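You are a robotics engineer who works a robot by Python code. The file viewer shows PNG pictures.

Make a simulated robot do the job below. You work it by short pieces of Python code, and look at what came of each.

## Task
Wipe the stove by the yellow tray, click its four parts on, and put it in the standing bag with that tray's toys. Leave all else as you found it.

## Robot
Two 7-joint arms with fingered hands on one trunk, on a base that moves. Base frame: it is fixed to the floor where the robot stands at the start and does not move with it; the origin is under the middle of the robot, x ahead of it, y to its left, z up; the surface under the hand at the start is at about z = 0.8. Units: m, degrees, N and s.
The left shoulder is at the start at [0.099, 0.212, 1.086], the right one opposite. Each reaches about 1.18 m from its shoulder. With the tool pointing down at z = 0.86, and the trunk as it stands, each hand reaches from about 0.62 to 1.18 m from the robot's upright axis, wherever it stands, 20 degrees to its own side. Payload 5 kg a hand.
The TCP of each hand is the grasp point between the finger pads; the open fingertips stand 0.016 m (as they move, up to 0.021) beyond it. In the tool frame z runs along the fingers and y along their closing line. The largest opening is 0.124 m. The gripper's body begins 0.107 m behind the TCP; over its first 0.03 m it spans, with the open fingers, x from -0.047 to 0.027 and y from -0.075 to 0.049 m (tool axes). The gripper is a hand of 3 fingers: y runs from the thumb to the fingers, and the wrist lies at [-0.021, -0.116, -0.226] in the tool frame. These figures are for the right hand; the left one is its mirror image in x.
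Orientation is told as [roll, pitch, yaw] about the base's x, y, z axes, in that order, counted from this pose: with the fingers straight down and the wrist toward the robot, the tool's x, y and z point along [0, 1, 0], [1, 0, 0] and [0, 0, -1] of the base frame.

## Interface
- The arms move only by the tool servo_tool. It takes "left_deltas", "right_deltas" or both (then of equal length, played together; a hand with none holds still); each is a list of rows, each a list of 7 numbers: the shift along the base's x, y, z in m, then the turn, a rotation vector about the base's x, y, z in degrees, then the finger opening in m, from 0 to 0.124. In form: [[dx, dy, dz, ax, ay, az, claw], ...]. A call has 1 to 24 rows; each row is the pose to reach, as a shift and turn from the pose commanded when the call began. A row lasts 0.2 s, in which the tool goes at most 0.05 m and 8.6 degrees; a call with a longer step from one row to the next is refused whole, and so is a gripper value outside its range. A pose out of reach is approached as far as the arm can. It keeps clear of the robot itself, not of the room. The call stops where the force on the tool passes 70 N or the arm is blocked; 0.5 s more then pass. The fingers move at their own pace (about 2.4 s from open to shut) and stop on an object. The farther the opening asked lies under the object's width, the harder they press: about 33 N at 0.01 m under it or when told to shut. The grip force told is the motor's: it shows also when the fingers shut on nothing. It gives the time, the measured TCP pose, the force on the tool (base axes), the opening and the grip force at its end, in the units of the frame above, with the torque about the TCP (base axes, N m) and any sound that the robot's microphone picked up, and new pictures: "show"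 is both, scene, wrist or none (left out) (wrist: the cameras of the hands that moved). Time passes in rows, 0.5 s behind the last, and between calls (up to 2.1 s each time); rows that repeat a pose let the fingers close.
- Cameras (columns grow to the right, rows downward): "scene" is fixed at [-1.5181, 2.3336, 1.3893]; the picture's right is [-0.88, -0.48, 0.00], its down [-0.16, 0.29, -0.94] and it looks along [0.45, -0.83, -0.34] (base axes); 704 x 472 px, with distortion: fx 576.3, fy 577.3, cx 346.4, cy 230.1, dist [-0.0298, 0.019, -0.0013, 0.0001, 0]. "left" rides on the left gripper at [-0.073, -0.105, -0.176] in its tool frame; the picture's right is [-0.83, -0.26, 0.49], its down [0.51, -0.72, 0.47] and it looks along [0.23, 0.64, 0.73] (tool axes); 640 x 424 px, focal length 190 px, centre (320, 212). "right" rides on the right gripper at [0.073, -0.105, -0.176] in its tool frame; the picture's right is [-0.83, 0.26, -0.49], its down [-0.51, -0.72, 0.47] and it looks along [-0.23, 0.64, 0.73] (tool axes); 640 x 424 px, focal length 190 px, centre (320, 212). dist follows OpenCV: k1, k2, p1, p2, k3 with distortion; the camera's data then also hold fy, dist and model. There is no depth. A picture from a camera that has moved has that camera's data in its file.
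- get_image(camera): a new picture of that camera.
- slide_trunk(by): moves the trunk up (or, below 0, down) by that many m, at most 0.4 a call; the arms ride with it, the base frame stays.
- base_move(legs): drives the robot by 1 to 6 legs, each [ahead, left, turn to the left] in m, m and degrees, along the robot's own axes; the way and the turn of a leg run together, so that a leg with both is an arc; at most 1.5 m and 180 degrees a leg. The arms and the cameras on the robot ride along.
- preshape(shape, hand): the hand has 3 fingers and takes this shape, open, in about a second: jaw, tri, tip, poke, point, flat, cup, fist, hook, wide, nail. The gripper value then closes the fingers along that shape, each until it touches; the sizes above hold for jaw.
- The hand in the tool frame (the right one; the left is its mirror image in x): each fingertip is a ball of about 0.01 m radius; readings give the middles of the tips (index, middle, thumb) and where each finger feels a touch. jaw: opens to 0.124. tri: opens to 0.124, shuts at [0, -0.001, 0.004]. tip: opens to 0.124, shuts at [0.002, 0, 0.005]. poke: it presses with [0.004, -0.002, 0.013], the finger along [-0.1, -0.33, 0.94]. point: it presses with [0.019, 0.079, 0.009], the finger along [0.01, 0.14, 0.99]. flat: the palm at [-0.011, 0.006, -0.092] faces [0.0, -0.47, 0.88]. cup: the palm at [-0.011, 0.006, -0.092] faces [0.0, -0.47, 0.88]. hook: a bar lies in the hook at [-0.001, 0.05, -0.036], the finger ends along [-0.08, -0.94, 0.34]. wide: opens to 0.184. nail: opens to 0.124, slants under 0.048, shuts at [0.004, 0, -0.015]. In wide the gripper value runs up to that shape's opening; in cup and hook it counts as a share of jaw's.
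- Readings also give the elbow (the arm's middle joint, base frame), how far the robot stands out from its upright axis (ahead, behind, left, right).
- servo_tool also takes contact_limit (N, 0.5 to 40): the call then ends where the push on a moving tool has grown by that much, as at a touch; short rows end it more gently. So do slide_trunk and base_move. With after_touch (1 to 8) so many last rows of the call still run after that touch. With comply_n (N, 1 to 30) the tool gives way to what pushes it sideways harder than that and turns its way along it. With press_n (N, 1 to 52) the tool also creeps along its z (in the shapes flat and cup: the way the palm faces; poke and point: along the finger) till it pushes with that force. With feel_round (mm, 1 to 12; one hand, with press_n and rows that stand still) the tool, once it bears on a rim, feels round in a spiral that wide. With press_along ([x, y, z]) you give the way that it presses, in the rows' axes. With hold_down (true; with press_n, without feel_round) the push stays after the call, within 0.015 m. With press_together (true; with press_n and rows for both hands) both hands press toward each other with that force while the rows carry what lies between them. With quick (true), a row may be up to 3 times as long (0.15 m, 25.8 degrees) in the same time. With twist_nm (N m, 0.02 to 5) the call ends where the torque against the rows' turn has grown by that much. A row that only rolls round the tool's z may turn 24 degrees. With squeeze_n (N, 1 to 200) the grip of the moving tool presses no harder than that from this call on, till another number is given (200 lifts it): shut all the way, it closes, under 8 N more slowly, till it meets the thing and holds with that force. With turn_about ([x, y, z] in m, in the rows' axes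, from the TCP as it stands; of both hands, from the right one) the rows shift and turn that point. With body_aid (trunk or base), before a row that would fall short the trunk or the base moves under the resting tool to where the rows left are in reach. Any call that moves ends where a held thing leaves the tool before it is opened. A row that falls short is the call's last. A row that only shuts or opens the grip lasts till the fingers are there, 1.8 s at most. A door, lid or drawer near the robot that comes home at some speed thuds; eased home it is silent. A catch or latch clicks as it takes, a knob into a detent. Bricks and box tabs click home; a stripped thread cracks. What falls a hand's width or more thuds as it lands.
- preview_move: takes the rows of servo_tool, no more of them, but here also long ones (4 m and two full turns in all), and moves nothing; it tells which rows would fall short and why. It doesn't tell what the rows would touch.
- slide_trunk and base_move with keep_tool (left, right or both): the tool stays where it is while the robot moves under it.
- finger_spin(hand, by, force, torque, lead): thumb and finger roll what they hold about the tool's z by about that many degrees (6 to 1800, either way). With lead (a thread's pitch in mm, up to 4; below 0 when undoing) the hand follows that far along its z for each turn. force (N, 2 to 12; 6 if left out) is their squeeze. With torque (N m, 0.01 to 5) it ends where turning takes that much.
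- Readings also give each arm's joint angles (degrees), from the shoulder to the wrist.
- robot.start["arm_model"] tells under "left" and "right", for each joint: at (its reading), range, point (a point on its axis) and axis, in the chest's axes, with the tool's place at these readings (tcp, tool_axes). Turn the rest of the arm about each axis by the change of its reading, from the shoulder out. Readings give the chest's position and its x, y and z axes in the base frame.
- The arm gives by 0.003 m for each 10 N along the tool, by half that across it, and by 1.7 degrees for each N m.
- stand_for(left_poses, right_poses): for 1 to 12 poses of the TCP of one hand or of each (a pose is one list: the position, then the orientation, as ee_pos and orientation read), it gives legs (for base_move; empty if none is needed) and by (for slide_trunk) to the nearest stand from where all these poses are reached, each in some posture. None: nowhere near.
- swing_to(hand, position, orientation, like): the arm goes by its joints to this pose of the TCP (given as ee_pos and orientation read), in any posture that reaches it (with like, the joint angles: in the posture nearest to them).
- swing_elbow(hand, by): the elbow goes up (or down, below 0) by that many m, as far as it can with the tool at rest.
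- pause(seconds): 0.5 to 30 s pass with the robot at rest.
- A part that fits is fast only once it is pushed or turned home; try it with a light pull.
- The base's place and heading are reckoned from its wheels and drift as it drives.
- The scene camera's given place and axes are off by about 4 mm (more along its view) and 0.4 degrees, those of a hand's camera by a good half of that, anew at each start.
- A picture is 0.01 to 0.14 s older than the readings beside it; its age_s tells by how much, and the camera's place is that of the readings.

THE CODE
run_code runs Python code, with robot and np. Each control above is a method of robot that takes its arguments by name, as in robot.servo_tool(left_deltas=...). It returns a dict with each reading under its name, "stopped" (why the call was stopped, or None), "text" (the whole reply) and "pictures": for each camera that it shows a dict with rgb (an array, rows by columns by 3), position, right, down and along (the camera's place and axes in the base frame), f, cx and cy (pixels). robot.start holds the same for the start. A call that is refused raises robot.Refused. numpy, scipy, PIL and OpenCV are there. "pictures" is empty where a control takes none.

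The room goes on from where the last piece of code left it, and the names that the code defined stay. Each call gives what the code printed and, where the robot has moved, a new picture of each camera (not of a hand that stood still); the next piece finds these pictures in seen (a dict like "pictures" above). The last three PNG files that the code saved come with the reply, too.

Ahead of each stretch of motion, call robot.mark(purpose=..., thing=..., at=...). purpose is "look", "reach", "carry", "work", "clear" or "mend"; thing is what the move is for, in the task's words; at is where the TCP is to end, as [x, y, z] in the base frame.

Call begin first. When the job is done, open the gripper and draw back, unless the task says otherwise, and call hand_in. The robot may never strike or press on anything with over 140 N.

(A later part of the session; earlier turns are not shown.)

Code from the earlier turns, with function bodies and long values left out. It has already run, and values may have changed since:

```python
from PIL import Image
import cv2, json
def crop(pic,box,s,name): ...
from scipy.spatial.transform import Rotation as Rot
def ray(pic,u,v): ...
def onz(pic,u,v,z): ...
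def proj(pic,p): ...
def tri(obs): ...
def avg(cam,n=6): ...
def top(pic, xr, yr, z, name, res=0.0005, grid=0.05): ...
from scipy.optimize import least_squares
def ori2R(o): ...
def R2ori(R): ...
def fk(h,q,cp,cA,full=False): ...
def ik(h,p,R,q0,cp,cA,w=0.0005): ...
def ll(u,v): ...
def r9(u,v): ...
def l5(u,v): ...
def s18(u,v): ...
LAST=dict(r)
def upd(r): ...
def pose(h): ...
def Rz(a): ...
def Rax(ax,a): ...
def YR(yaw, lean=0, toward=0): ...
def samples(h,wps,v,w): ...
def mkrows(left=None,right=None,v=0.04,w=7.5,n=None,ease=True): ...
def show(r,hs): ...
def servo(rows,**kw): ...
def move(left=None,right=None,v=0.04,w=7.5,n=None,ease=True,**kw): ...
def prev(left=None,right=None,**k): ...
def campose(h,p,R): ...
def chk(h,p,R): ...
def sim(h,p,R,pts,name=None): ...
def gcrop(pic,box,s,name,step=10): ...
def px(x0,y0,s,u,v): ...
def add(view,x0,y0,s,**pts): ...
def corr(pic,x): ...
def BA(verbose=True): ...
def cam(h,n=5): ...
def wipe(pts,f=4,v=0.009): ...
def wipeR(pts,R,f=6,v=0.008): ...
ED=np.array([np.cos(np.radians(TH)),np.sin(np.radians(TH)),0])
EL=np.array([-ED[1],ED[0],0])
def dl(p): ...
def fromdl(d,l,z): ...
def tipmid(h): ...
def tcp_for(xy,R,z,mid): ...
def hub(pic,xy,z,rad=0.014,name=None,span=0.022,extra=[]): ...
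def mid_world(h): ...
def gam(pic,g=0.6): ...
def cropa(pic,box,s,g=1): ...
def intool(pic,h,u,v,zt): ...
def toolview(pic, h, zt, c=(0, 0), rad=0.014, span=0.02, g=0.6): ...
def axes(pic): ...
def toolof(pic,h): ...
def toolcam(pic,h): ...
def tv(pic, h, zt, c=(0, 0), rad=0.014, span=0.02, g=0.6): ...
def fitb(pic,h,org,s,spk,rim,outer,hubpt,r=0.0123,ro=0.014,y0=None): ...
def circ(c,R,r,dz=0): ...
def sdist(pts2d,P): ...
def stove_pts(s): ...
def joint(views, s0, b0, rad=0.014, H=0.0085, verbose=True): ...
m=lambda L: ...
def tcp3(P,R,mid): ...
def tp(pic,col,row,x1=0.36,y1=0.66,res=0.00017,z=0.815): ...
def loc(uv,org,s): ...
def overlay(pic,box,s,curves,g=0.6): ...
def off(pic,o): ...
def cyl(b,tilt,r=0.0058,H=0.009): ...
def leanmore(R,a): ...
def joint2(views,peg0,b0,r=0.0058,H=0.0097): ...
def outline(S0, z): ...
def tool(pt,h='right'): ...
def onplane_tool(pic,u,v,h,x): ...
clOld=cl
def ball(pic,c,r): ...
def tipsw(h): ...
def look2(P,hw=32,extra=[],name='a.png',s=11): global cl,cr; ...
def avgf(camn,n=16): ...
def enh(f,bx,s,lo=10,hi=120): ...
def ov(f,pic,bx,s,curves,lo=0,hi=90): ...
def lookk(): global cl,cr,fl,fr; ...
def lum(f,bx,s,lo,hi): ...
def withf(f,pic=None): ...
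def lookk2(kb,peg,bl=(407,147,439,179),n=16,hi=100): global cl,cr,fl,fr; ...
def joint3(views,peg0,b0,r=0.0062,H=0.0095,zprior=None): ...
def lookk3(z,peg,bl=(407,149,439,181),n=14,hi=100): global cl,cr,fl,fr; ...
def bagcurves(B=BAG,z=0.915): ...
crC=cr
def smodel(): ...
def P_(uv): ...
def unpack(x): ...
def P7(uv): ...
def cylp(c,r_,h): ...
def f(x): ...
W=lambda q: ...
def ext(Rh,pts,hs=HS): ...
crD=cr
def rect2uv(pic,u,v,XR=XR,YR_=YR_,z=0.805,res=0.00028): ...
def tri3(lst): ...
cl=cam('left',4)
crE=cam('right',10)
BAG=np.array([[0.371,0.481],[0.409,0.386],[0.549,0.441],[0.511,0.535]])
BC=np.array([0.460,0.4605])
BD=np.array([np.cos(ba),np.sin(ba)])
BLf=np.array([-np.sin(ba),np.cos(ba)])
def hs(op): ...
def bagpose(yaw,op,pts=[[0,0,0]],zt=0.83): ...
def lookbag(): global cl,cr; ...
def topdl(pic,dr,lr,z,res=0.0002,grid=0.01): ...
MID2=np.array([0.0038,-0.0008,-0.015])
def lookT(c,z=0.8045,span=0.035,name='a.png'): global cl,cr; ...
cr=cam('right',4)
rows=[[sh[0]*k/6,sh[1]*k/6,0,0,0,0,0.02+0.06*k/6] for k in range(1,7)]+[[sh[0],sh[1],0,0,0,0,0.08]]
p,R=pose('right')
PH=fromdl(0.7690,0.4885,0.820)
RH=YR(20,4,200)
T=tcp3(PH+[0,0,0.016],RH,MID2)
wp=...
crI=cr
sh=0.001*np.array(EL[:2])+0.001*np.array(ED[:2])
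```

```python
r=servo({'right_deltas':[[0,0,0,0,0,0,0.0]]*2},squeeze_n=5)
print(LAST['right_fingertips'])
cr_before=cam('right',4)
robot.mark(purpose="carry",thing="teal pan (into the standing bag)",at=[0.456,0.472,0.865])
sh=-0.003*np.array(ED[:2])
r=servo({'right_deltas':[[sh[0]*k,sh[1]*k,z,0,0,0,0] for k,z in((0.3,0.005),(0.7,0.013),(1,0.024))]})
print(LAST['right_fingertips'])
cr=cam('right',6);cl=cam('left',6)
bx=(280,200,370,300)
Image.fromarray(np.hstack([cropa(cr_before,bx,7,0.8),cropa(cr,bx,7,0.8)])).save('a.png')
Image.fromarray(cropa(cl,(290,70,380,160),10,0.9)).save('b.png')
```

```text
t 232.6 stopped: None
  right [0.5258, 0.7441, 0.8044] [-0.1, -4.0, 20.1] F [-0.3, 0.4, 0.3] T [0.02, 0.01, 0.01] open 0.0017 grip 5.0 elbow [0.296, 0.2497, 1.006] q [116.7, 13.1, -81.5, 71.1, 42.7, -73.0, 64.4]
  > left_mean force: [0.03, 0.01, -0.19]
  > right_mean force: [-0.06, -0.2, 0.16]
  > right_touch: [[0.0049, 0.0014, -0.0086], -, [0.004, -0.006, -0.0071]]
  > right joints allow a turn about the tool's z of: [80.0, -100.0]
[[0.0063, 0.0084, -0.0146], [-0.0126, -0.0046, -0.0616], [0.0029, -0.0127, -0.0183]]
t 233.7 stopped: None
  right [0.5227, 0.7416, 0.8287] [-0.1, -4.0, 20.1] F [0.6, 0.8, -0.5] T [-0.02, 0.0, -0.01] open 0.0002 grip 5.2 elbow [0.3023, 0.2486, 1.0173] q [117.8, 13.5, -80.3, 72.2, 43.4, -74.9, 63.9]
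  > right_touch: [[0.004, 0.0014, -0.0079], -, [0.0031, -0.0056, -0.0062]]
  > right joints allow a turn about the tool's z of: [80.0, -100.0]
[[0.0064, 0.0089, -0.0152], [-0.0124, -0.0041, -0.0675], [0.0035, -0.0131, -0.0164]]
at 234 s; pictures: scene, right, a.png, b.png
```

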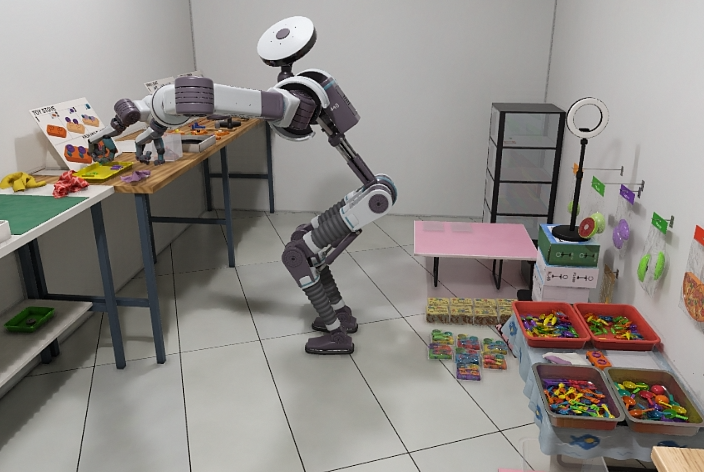

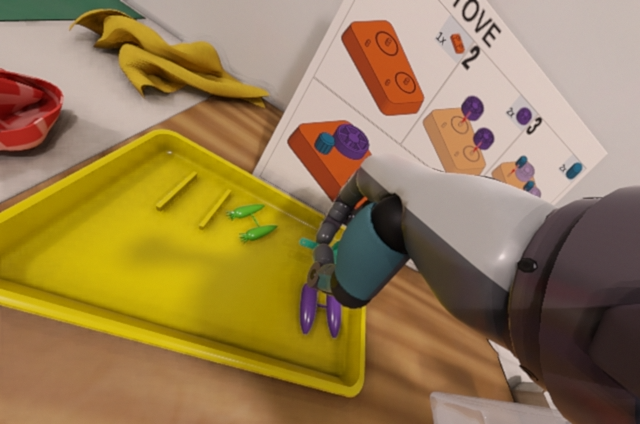

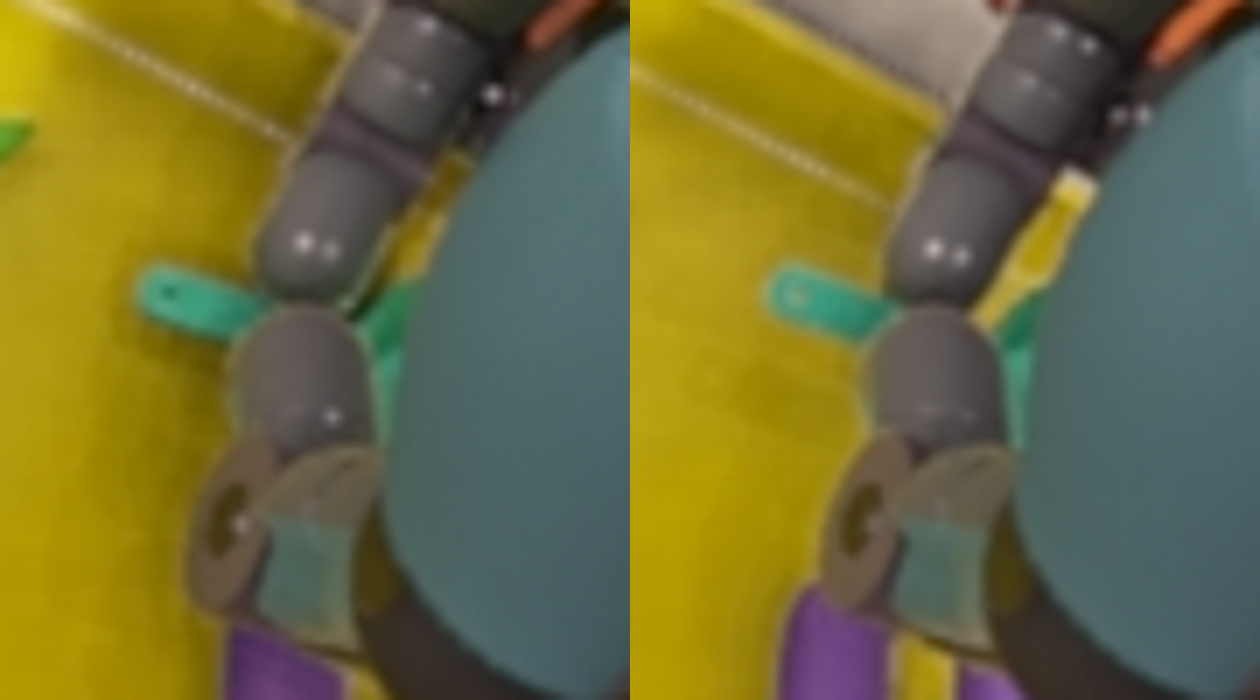

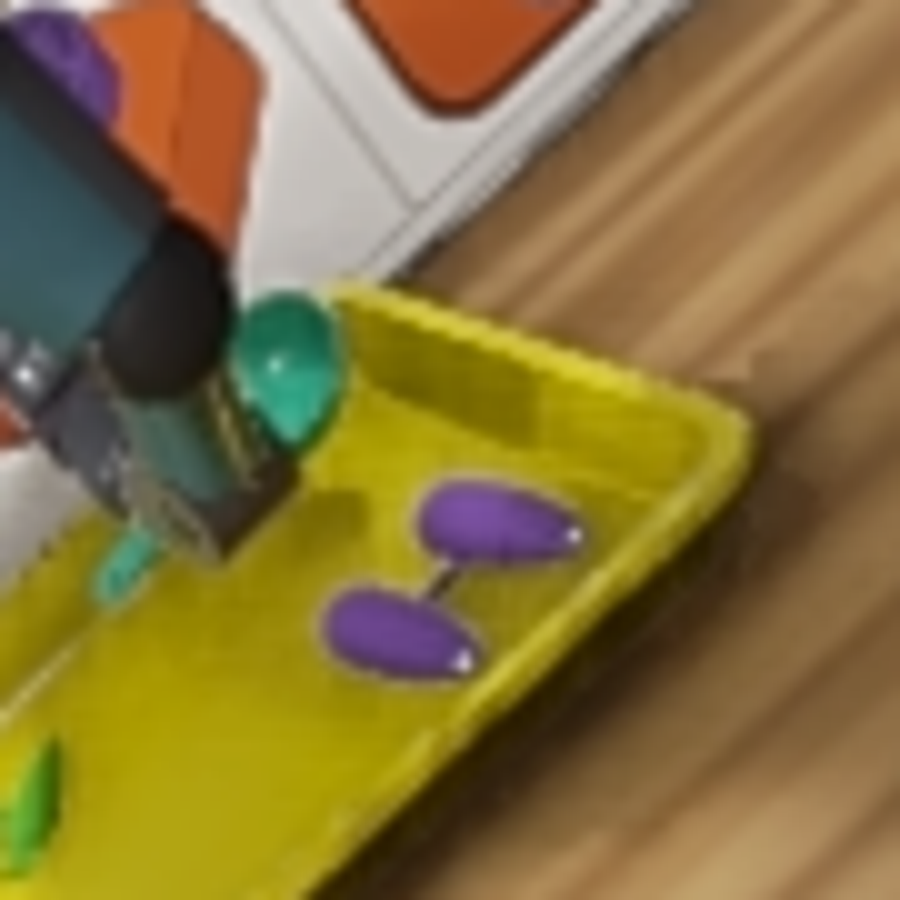

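```python
crJ=cr
p,R=pose('right');RB=YR(48)
xy=BC+0.012*BD+0.002*BLf
pts=[[0.026,0,0],[-0.05,0,0],[-0.03,0.02,0],[-0.03,-0.025,0],[-0.045,0.012,0],[-0.045,-0.018,0]]
H=[h for h in hs(0.02) if 0.858-h[0][2]-h[1]<0.914]
e,_=ext(RB,pts,H);print((e+[[0.012],[0.002]]).round(3))
wp=[(p+[-0.004,-0.008,0.03],R,0),([0.505,0.68,0.925],YR(28,2,200),0),([0.482,0.56,0.965],YR(40),0),([xy[0]+0.002,xy[1]+0.015,0.965],YR(47),0),([*xy,0.95],RB,0),([*xy,0.93],RB,0),([*xy,0.885],RB,0)]
r=move(right=wp,v=0.026,w=6)
print(LAST['right_fingertips'])
lookbag()
```

```text
[[-0.048  0.069]
 [-0.046  0.043]]
t 237.5 stopped: None
  right [0.4691, 0.4666, 0.8824] [0.0, 0.1, 47.9] F [-0.2, -0.9, -0.1] T [-0.02, -0.03, -0.01] open 0.0002 grip 5.4 elbow [0.2759, -0.048, 1.0253] q [115.6, 49.5, -71.9, 105.4, 67.3, -69.0, 30.9]
  > right_touch: [[0.0042, 0.0025, -0.0078], -, [0.0033, -0.0054, -0.0061]]
  > right joints allow a turn about the tool's z of: [150.0, -190.0]
[[0.0064, 0.0089, -0.0152], [-0.0124, -0.0041, -0.0675], [0.0035, -0.0131, -0.0164]]
at 237 s; pictures: scene, right, a.png, b.png
```

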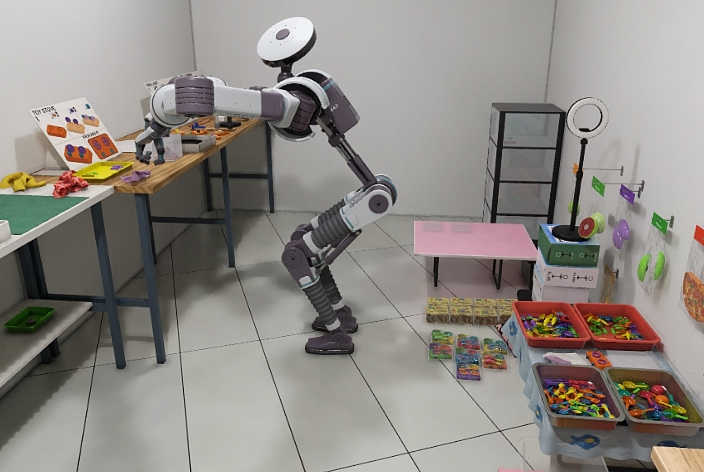

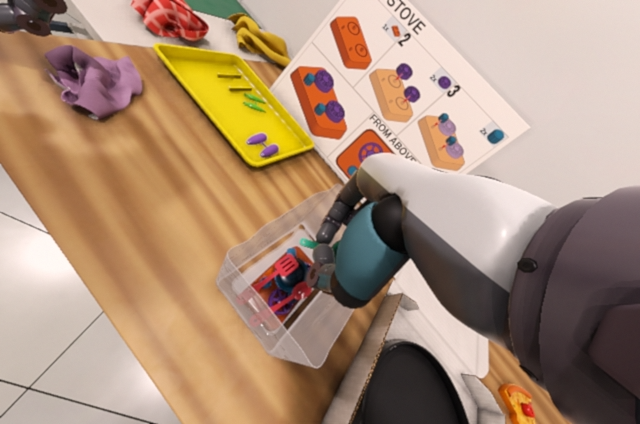

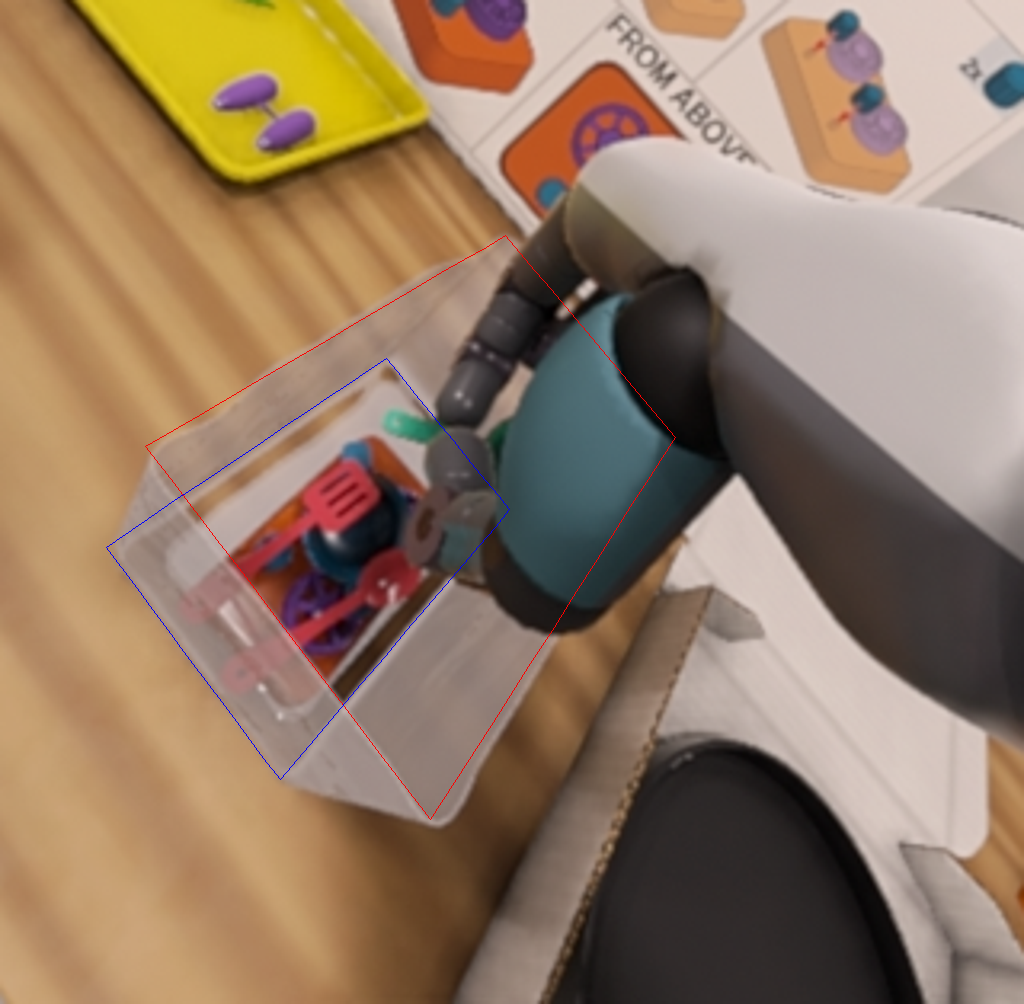

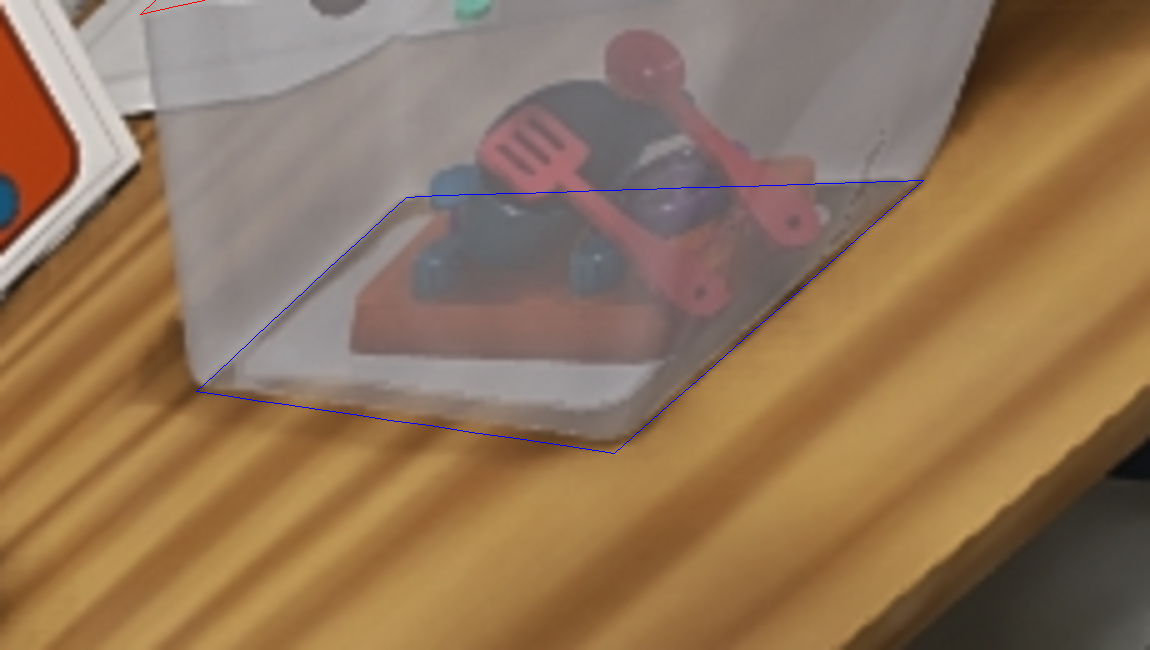

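```python
a,_=tri([(cl,*px(370,0,5,645,62)),(cr,*px(180,110,3.2,390,577))]);b,_=tri([(cl,*px(370,0,5,532,150)),(cr,*px(180,110,3.2,342,497))])
print(a,b);crK=cr
p,R=pose('right')
zt=max(a[2],b[2])+0.002;dz=zt-p[2];print(zt)
rows=[[0,0,dz*k,0,0,0,0] for k in(0.4,0.8,1)]+[[0,0,dz,0,0,0,0.022]]*2
r=servo({'right_deltas':rows})
print(LAST['right_fingertips'])
lookbag()
```

```text
[0.44925122 0.4338923  0.8485343 ] [0.44112476 0.46583938 0.84891588]
0.8509158798127554
t 239.5 stopped: None
  right [0.4706, 0.4667, 0.8522] [0.0, 0.1, 47.9] F [-0.2, -0.9, -0.1] T [-0.01, 0.0, 0.01] open 0.0218 grip 0.0 elbow [0.2714, -0.0492, 1.0072] q [113.1, 49.6, -72.3, 105.3, 65.2, -67.1, 31.1]
  > left_mean force: [-0.32, -0.08, 0.12]
  > right_mean force: [-0.05, 0.06, 0.03]
  > right joints allow a turn about the tool's z of: [150.0, -190.0]
[[0.0054, 0.0207, -0.0141], [-0.0118, -0.0036, -0.0583], [0.0016, -0.0218, -0.016]]
at 240 s; pictures: scene, right, a.png, b.png
```

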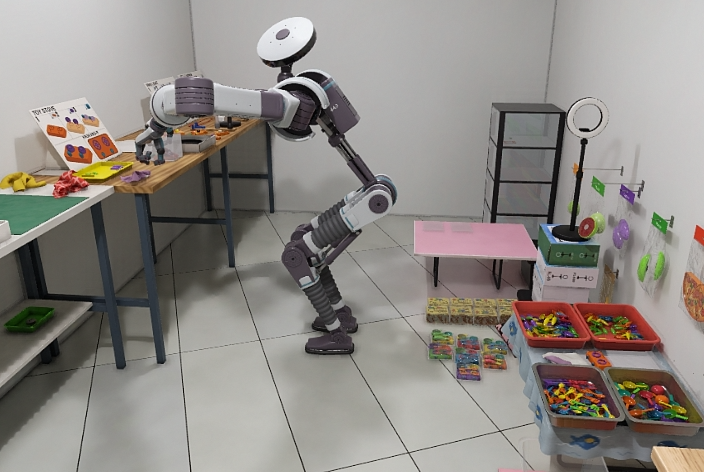

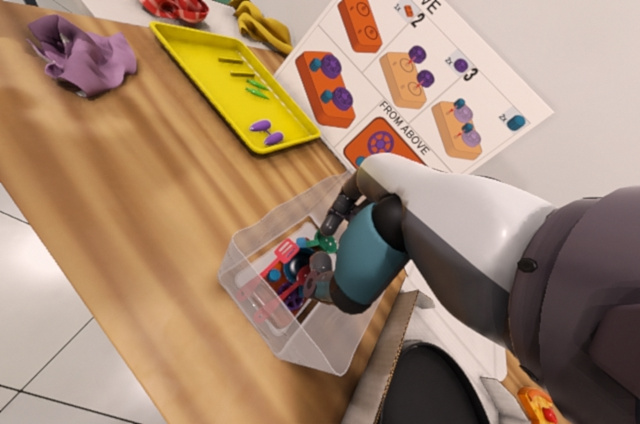

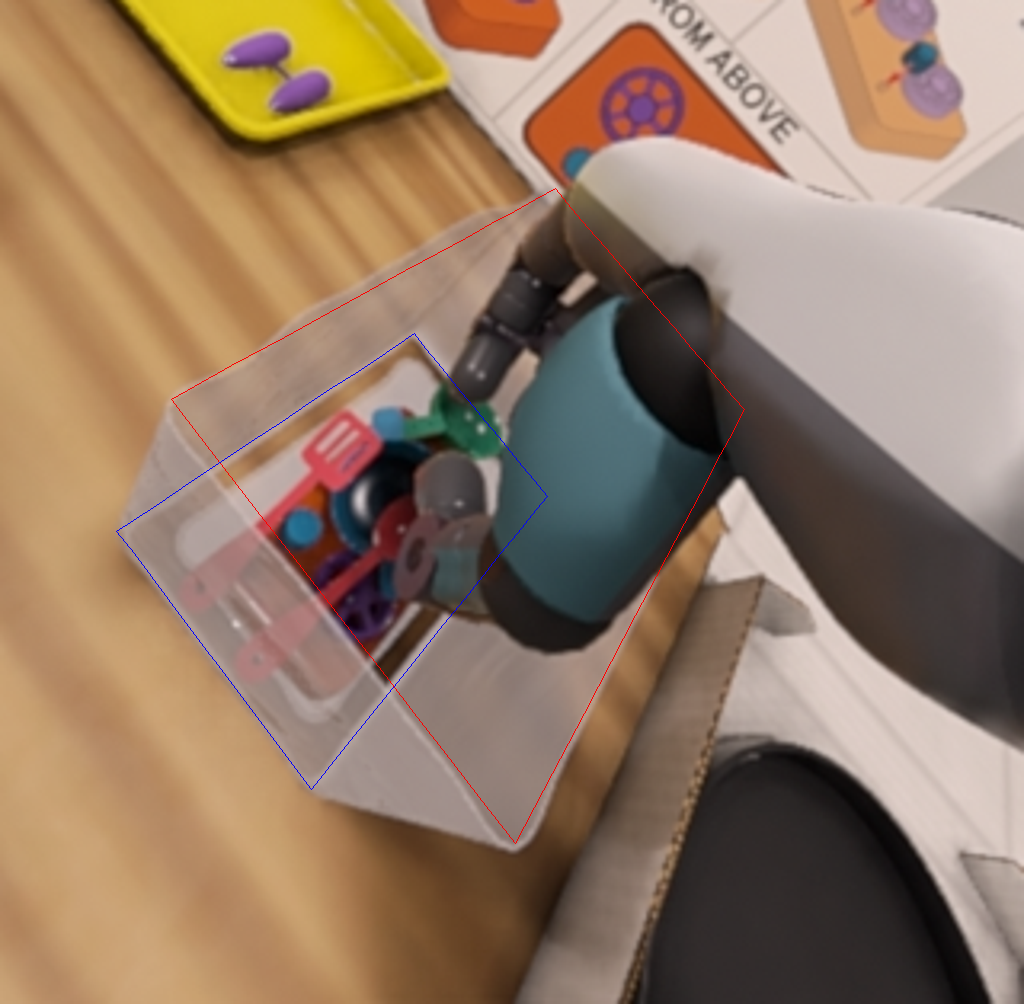

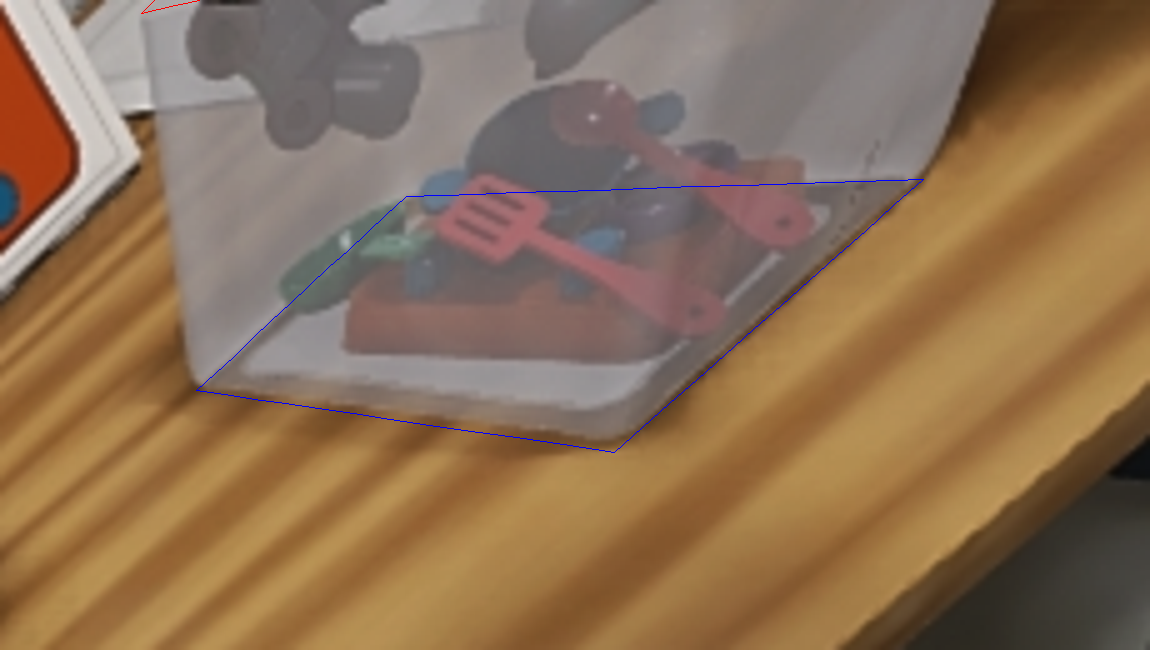

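```python
crL=cam('right',10);clL=cam('left',10)
EG=fromdl(0.7215,0.4575,0.807);CA=fromdl(0.780,0.5595,0.806)
def tile(c,pics,hw=26,s=7):
    ims=[]
    for pic in pics:
        u,v=proj(pic,c).round().astype(int);k=int(hw*0.3/np.linalg.norm(c-pic['position'])*(1+((u-320)**2+(v-212)**2)/190**2)**0.75)
        im=Image.fromarray(gam(pic,0.85)['rgb']).crop((u-k,v-k,u+k,v+k)).resize((400,400),Image.BICUBIC);ims.append(np.array(im))
        o=dl(pic['position'])-dl(c);print('view az',np.degrees(np.arctan2(o[1],o[0])).round(),'el',np.degrees(np.arctan2(o[2],np.hypot(o[0],o[1]))).round())
    return np.vstack([np.hstack(ims[:3]),np.hstack(ims[3:6])])
Image.fromarray(tile(EG,[crD,crE,crJ,crL,clL,clOld])).save('a.png')
Image.fromarray(tile(CA,[crD,crI,crJ,crL,clL,clOld])).save('b.png')
```

```text
view az -151.0 el 39.0
view az 171.0 el 56.0
view az 124.0 el 57.0
view az -142.0 el 37.0
view az 162.0 el 31.0
view az 128.0 el 47.0
view az -140.0 el 29.0
view az 179.0 el 55.0
view az 179.0 el 56.0
view az -136.0 el 28.0
view az 178.0 el 28.0
view az 162.0 el 48.0
at 240 s; pictures: a.png, b.png
```

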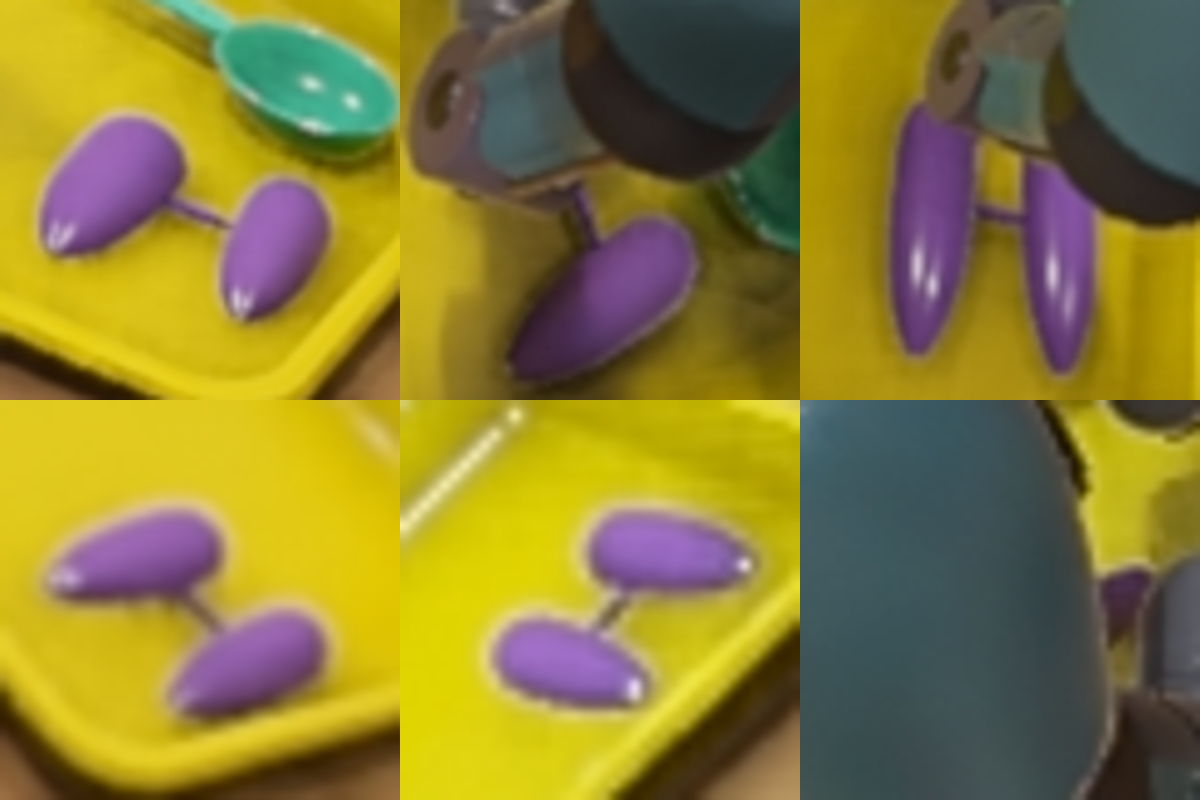

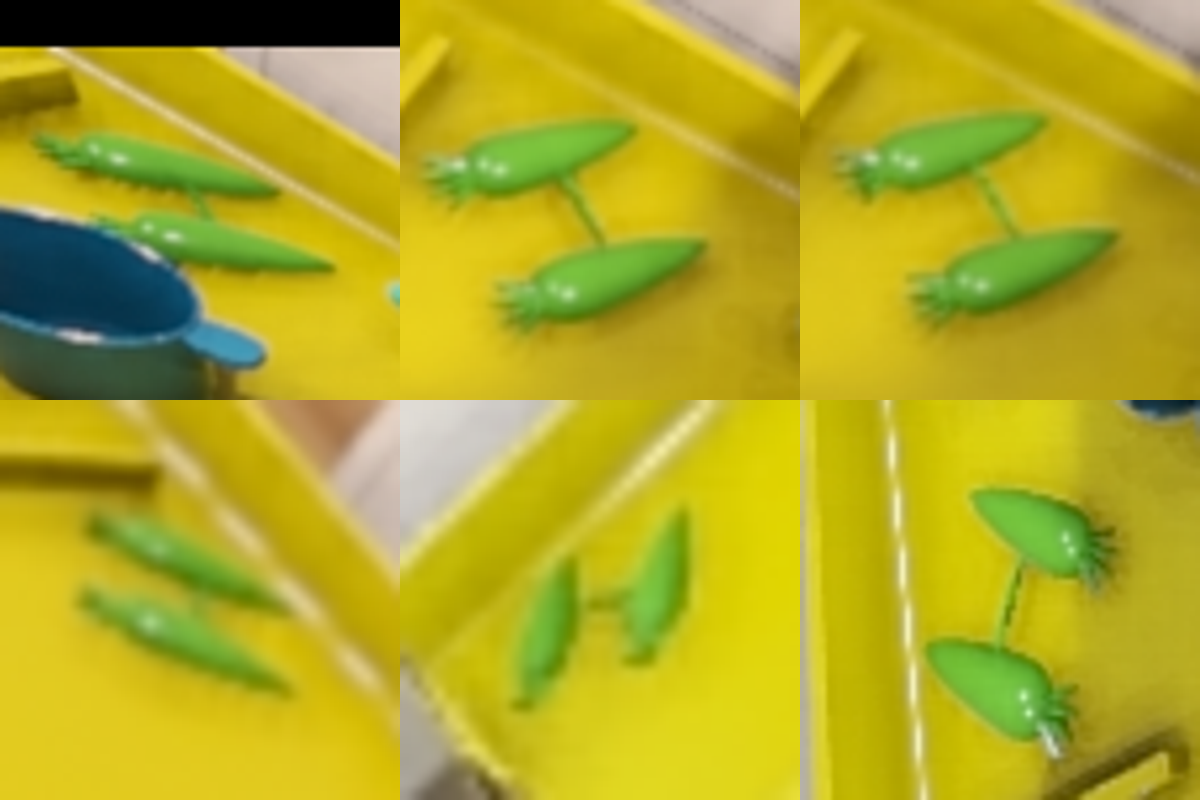

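```python
from skimage import measure as skm
def contour(pic,c,kind,rad=0.04):
    u,v=proj(pic,c).round().astype(int);k=int(np.abs(proj(pic,c+rad*np.array([[1,0,0],[-1,0,0],[0,1,0],[0,-1,0]]))-[u,v]).max())+2
    x0,y0=max(u-k,0),max(v-k,0);a=pic['rgb'][y0:v+k,x0:u+k].astype(float)
    if kind=='p': f=(a[...,2]-a[...,1])/(a.sum(2)+30)*3
    else: f=(a[...,1]-a[...,0])/(a.sum(2)+30)*3
    return x0,y0,f
try:
    import skimage;print('skimage ok')
except Exception as e: print(e)
```

```text
Traceback (most recent call last):
  File "code156", line 1, in <module>
    from skimage import measure as skm
ModuleNotFoundError: No module named 'skimage'
at 240 s; pictures: none, as the robot has not moved
```

```python
def contours(pic,c,kind,rad=0.04,S=8):
    u,v=proj(pic,c).round().astype(int);k=int(np.abs(proj(pic,c+rad*np.array([[1,0,0],[-1,0,0],[0,1,0],[0,-1,0]]))-[u,v]).max())+2
    x0,y0=max(u-k,0),max(v-k,0);a=pic['rgb'][y0:v+k,x0:u+k].astype(np.float32)
    a=cv2.resize(a,None,fx=S,fy=S,interpolation=cv2.INTER_CUBIC)
    if kind=='p':
        f=(a[...,2]-a[...,1]);lo=np.median(f);hi=np.percentile(f[f>10],60);m=f>(lo+hi)/2
        m&=cv2.dilate((f>15).astype(np.uint8),np.ones((3*S,3*S),np.uint8))>0
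    else:
        f=(a[...,1]-a[...,0]);lo=np.median(f);hi=np.percentile(f[f>20],75);m=f>(lo+hi)/2
    return x0,y0,S,m.astype(np.uint8),a
def body(c,yaw,pit,L,w,k,q):
    t=np.linspace(-1,1,25);prof=np.sqrt(np.clip(1-t*t,0,1))*(1+q*t);prof/=prof.max()
    th=np.linspace(0,2*np.pi,20,endpoint=False)
    P=np.stack([np.repeat(t*L/2,20),np.outer(prof*w,np.cos(th)).ravel(),np.outer(prof*w*k,np.sin(th)).ravel()],1)
    return P@(Rz(yaw)@Rot.from_euler('y',-pit,degrees=True).as_matrix()).T+c
def fitpair(pics,c0,yaw0,kind,L0,w0,q0,sp=0.031,epoch=None,open_r=1.6):
    e=np.array([-np.sin(np.radians(yaw0)),np.cos(np.radians(yaw0)),0]);data=[]
    for pic in pics:
        x0,y0,S,m,a=contours(pic,c0,kind)
        sc_=np.linalg.norm(proj(pic,c0+[0,0,0.001])-proj(pic,c0))+np.linalg.norm(proj(pic,c0+0.001*e)-proj(pic,c0))
        kk=int(S*max(open_r*sc_,1.5))*2+1;m=cv2.morphologyEx(m,cv2.MORPH_OPEN,cv2.getStructuringElement(cv2.MORPH_ELLIPSE,(kk,kk)))
        cs=[c[:,0,:] for c in cv2.findContours(m,cv2.RETR_EXTERNAL,cv2.CHAIN_APPROX_NONE)[0] if len(c)>60]
        D={}
        for c in cs:
            P=(c[::max(len(c)//30,1)]+.5)/S-.5+[x0,y0];dd=[np.linalg.norm(P.mean(0)-proj(pic,c0+s_*sp/2*e)) for s_ in(1,-1)]
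            j=int(np.argmin(dd))
            if dd[j]<8*sc_: D[j]=P
        data.append(D)
    def model(x,i):
        c=x[:3]*.001+(np.r_[x[10:12],0]*.001 if epoch and epoch[i] else 0);e=np.array([-np.sin(np.radians(x[3])),np.cos(np.radians(x[3])),0])
        return [body(c+s_*x[9]*.0005*e,x[3]-s_*x[12],x[4],x[5]*.001,x[6]*.001,x[7],x[8]) for s_ in(1,-1)]
    def f(x):
        res=[x[10]/10,x[11]/10,x[12]/5]
        for i,(pic,D) in enumerate(zip(pics,data)):
            o=x[13+3*i:16+3*i];cc=off(pic,o);res+=list(o/1.2);B=model(x,i)
            for j,P in D.items(): res+=list(sdist(proj(cc,B[j]),P))
        return np.array(res)
    s=least_squares(f,np.r_[c0*1000,yaw0,0,L0*1000,w0*1000,0.85,q0,sp*1000,0,0,0,np.zeros(3*len(pics))],loss='soft_l1',f_scale=0.4,diff_step=None,max_nfev=60);x=s.x
    print('centre',x[:3].round(1),'dl',(dl(x[:3]*.001)*1000).round(1),'yaw,pitch',x[3:5].round(1),'L',x[5].round(1),'width',(2*x[6]).round(1),'thick',(2*x[6]*x[7]).round(1),'q',x[8].round(2),'spacing',x[9].round(1),'epoch',x[10:12].round(1),'splay',x[12].round(1),'rms',np.sqrt(np.mean(s.fun**2)).round(2),[list(D) for D in data])
    print('lowest',model(x,0)[0][:,2].min().round(4))
    return x
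xe=fitpair([crL,clL,crK,crD,crC],EG,31,'p',0.048,0.0075,0.25,epoch=[0,0,0,1,1])
xc=fitpair([crJ,crL,clL,crI,crD,clOld],CA,-15,'g',0.04,0.006,-0.3,epoch=[0,0,0,1,1,1],open_r=1.2)
```

```text
centre [487.8 696.2 806.3] dl [717.9 455.3 806.3] yaw,pitch [31.8 -1.4] L 49.9 width 18.6 thick 16.5 q 0.25 spacing 31.0 epoch [-3.1 -1.3] splay 2.1 rms 0.34 [[1, 0], [0, 1], [1, 0], [1, 0], [1, 0]]
lowest 0.798
centre [504.4 816.4 805.5] dl [779.4 559.9 805.5] yaw,pitch [-15.8  -0.9] L 42.5 width 12.2 thick 7.9 q -0.27 spacing 29.5 epoch [-2.3 -0. ] splay -1.7 rms 0.43 [[1, 0], [1, 0], [0, 1], [1, 0], [0], [0, 1]]
lowest 0.8016
at 240 s; pictures: none, as the robot has not moved
```

```python
p,R=pose('right')
EG=fromdl(0.7222,0.4570,0.807);RE=YR(24)
MID3=np.array([0.0043,-0.0008,-0.015])
T=tcp_for(EG[:2],RE,0.816,MID3)
robot.mark(purpose="reach",thing="purple vegetables (a toy of the yellow tray)",at=[T[0],T[1],0.80])
wp=[(p+[-0.001,0,0.03],R,0.018),(p+[-0.001,0,0.08],R,0.012),([0.472,0.495,0.945],YR(44),0.012),([0.482,0.60,0.92],YR(32),0.012),([T[0]-0.002,T[1]-0.02,0.862],YR(25),0.012),(T+[0,0,0.018],RE,0.012),(T,RE,0.012)]
r=move(right=wp,v=0.033,w=7)
print(LAST['right_fingertips'])
lookT(EG,z=0.807,span=0.035)
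Image.fromarray(overlay(cl,(300,80,390,170),10,[(ball(cl,t,0.01),(255,0,0)) for t in tipsw('right')[::2]],0.9)).save('b.png')
Image.fromarray(overlay(cl,(370,0,600,130),5,bagcurves(BAG,0.912),1.3)).save('c.png')
```

```text
t 242.6 stopped: None
  right [0.4934, 0.6974, 0.8159] [-0.1, 0.0, 24.1] F [0.4, 0.1, 0.4] T [0.02, -0.03, -0.03] open 0.0138 grip 0.1 elbow [0.3066, 0.1955, 1.0048] q [116.6, 19.6, -79.6, 81.1, 47.6, -76.6, 61.2]
  > right joints allow a turn about the tool's z of: [110.0, -120.0]
[[0.0054, 0.0159, -0.0153], [-0.0122, -0.0042, -0.0573], [0.003, -0.0168, -0.0172]]
tips dl [[0.7393 0.4601 0.8312]
 [0.7066 0.4568 0.8331]
 [0.723  0.4585 0.8321]]
at 243 s; pictures: scene, right, a.png, b.png, c.png
```

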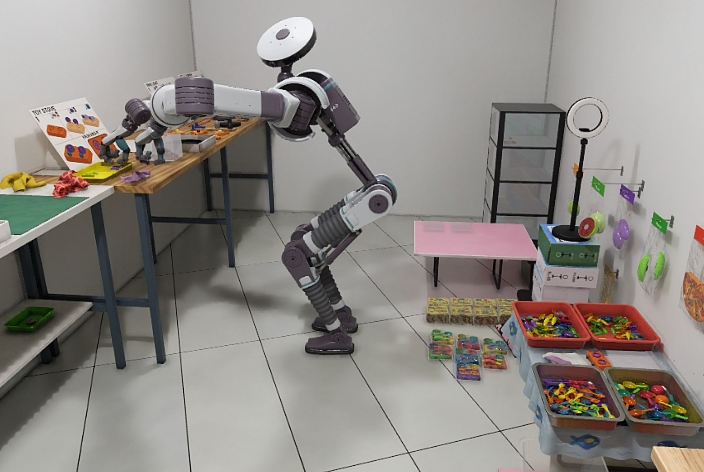

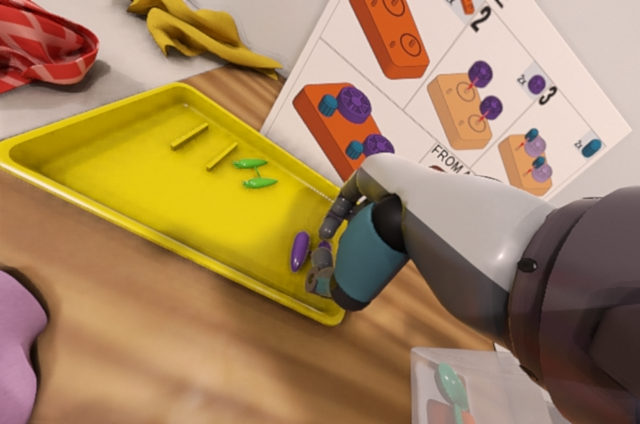

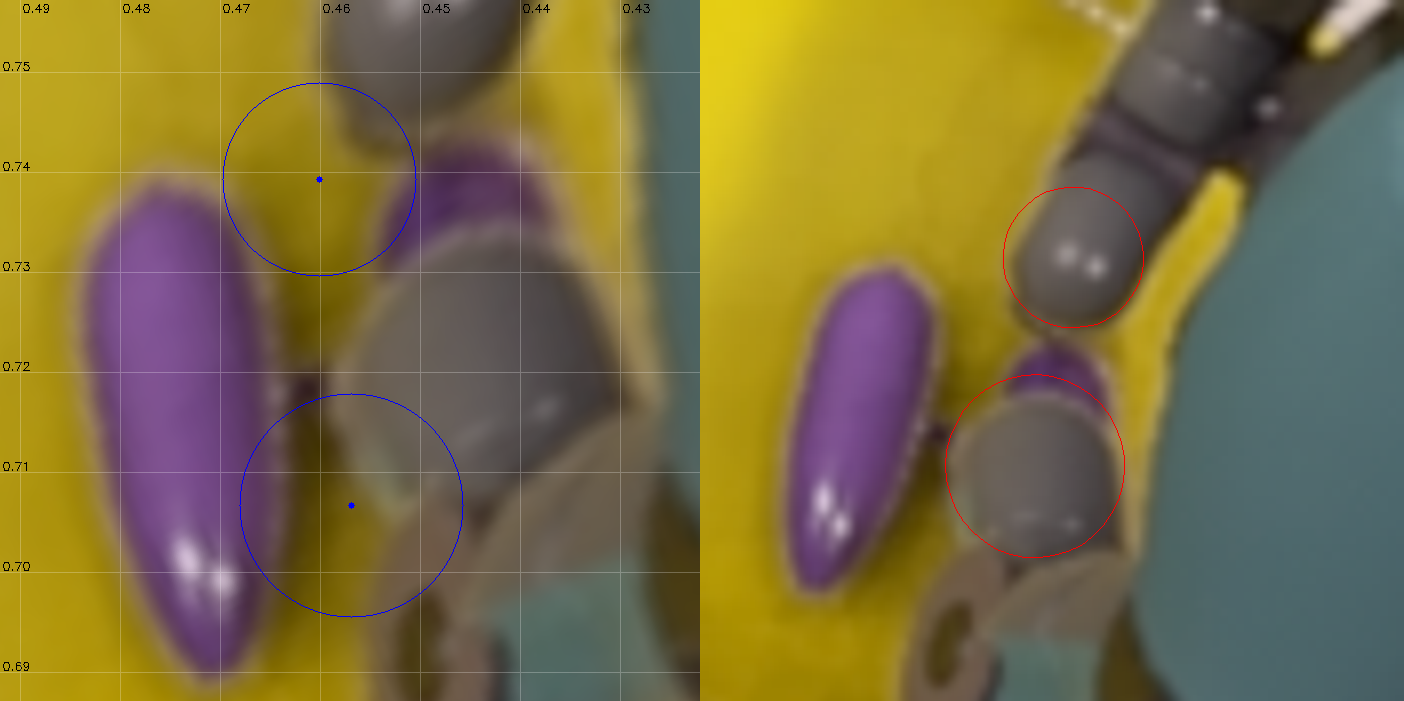

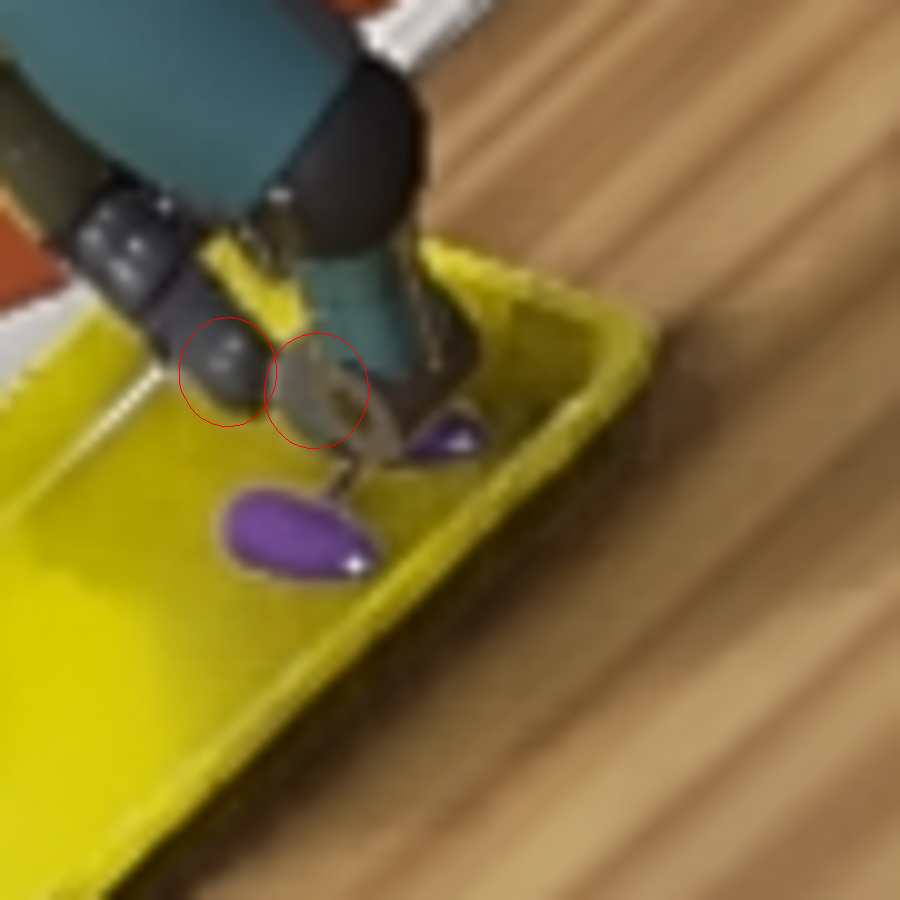

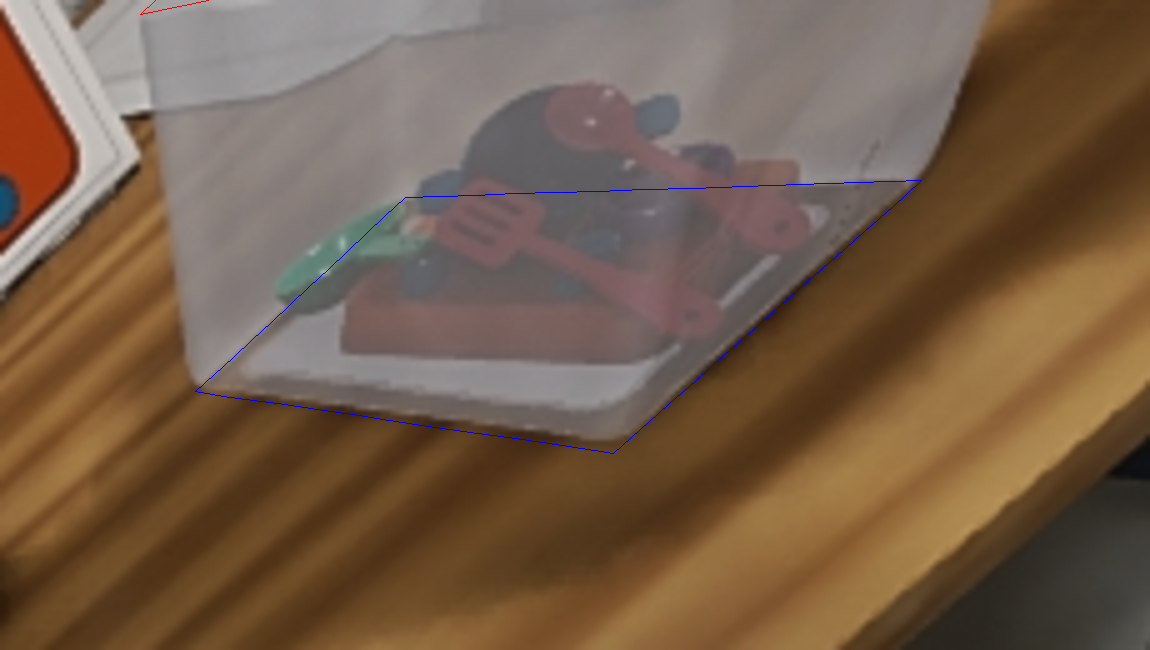

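```python
crM=cr
sh=0.0007*np.array(EL[:2])-0.001*np.array(ED[:2])
r=servo({'right_deltas':[[sh[0],sh[1],-0.007,0,0,0,0.012],[sh[0],sh[1],-0.0135,0,0,0,0.012]]})
r=servo({'right_deltas':[[0,0,0,0,0,0,0.012]]*4},press_n=3,press_along=[0,0,-1])
print(LAST['right_fingertips'])
lookT(EG,z=0.807,span=0.035)
Image.fromarray(overlay(cl,(300,80,390,170),10,[(ball(cl,t,0.01),(255,0,0)) for t in tipsw('right')[::2]],0.9)).save('b.png')
```

```text
t 243.3 stopped: None
  right [0.4939, 0.6972, 0.8028] [-0.1, -0.1, 24.1] F [0.0, 0.0, 0.5] T [0.0, -0.02, -0.02] open 0.0138 grip 0.1 elbow [0.3061, 0.196, 0.9989] q [115.7, 19.6, -79.8, 81.1, 46.7, -75.9, 61.5]
  > right joints allow a turn about the tool's z of: [110.0, -120.0]
t 244.5 stopped: None
  right [0.4941, 0.6959, 0.7976] [-0.1, -0.1, 24.1] F [0.0, 0.0, 0.3] T [-0.02, 0.0, 0.0] open 0.0138 grip 0.2 elbow [0.3089, 0.2011, 0.9952] q [115.3, 19.6, -79.8, 81.1, 46.4, -75.7, 61.6]
  > left_mean force: [-0.19, 0.09, -0.06]
  > right_mean force: [-0.03, 0.05, -0.08]
  > right joints allow a turn about the tool's z of: [110.0, -120.0]
[[0.0054, 0.0159, -0.0153], [-0.0122, -0.0042, -0.0573], [0.003, -0.0168, -0.0172]]
tips dl [[0.7393 0.4584 0.8129]
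 [0.7067 0.4552 0.8148]
 [0.723  0.4568 0.8138]]
at 245 s; pictures: scene, right, a.png, b.png
```

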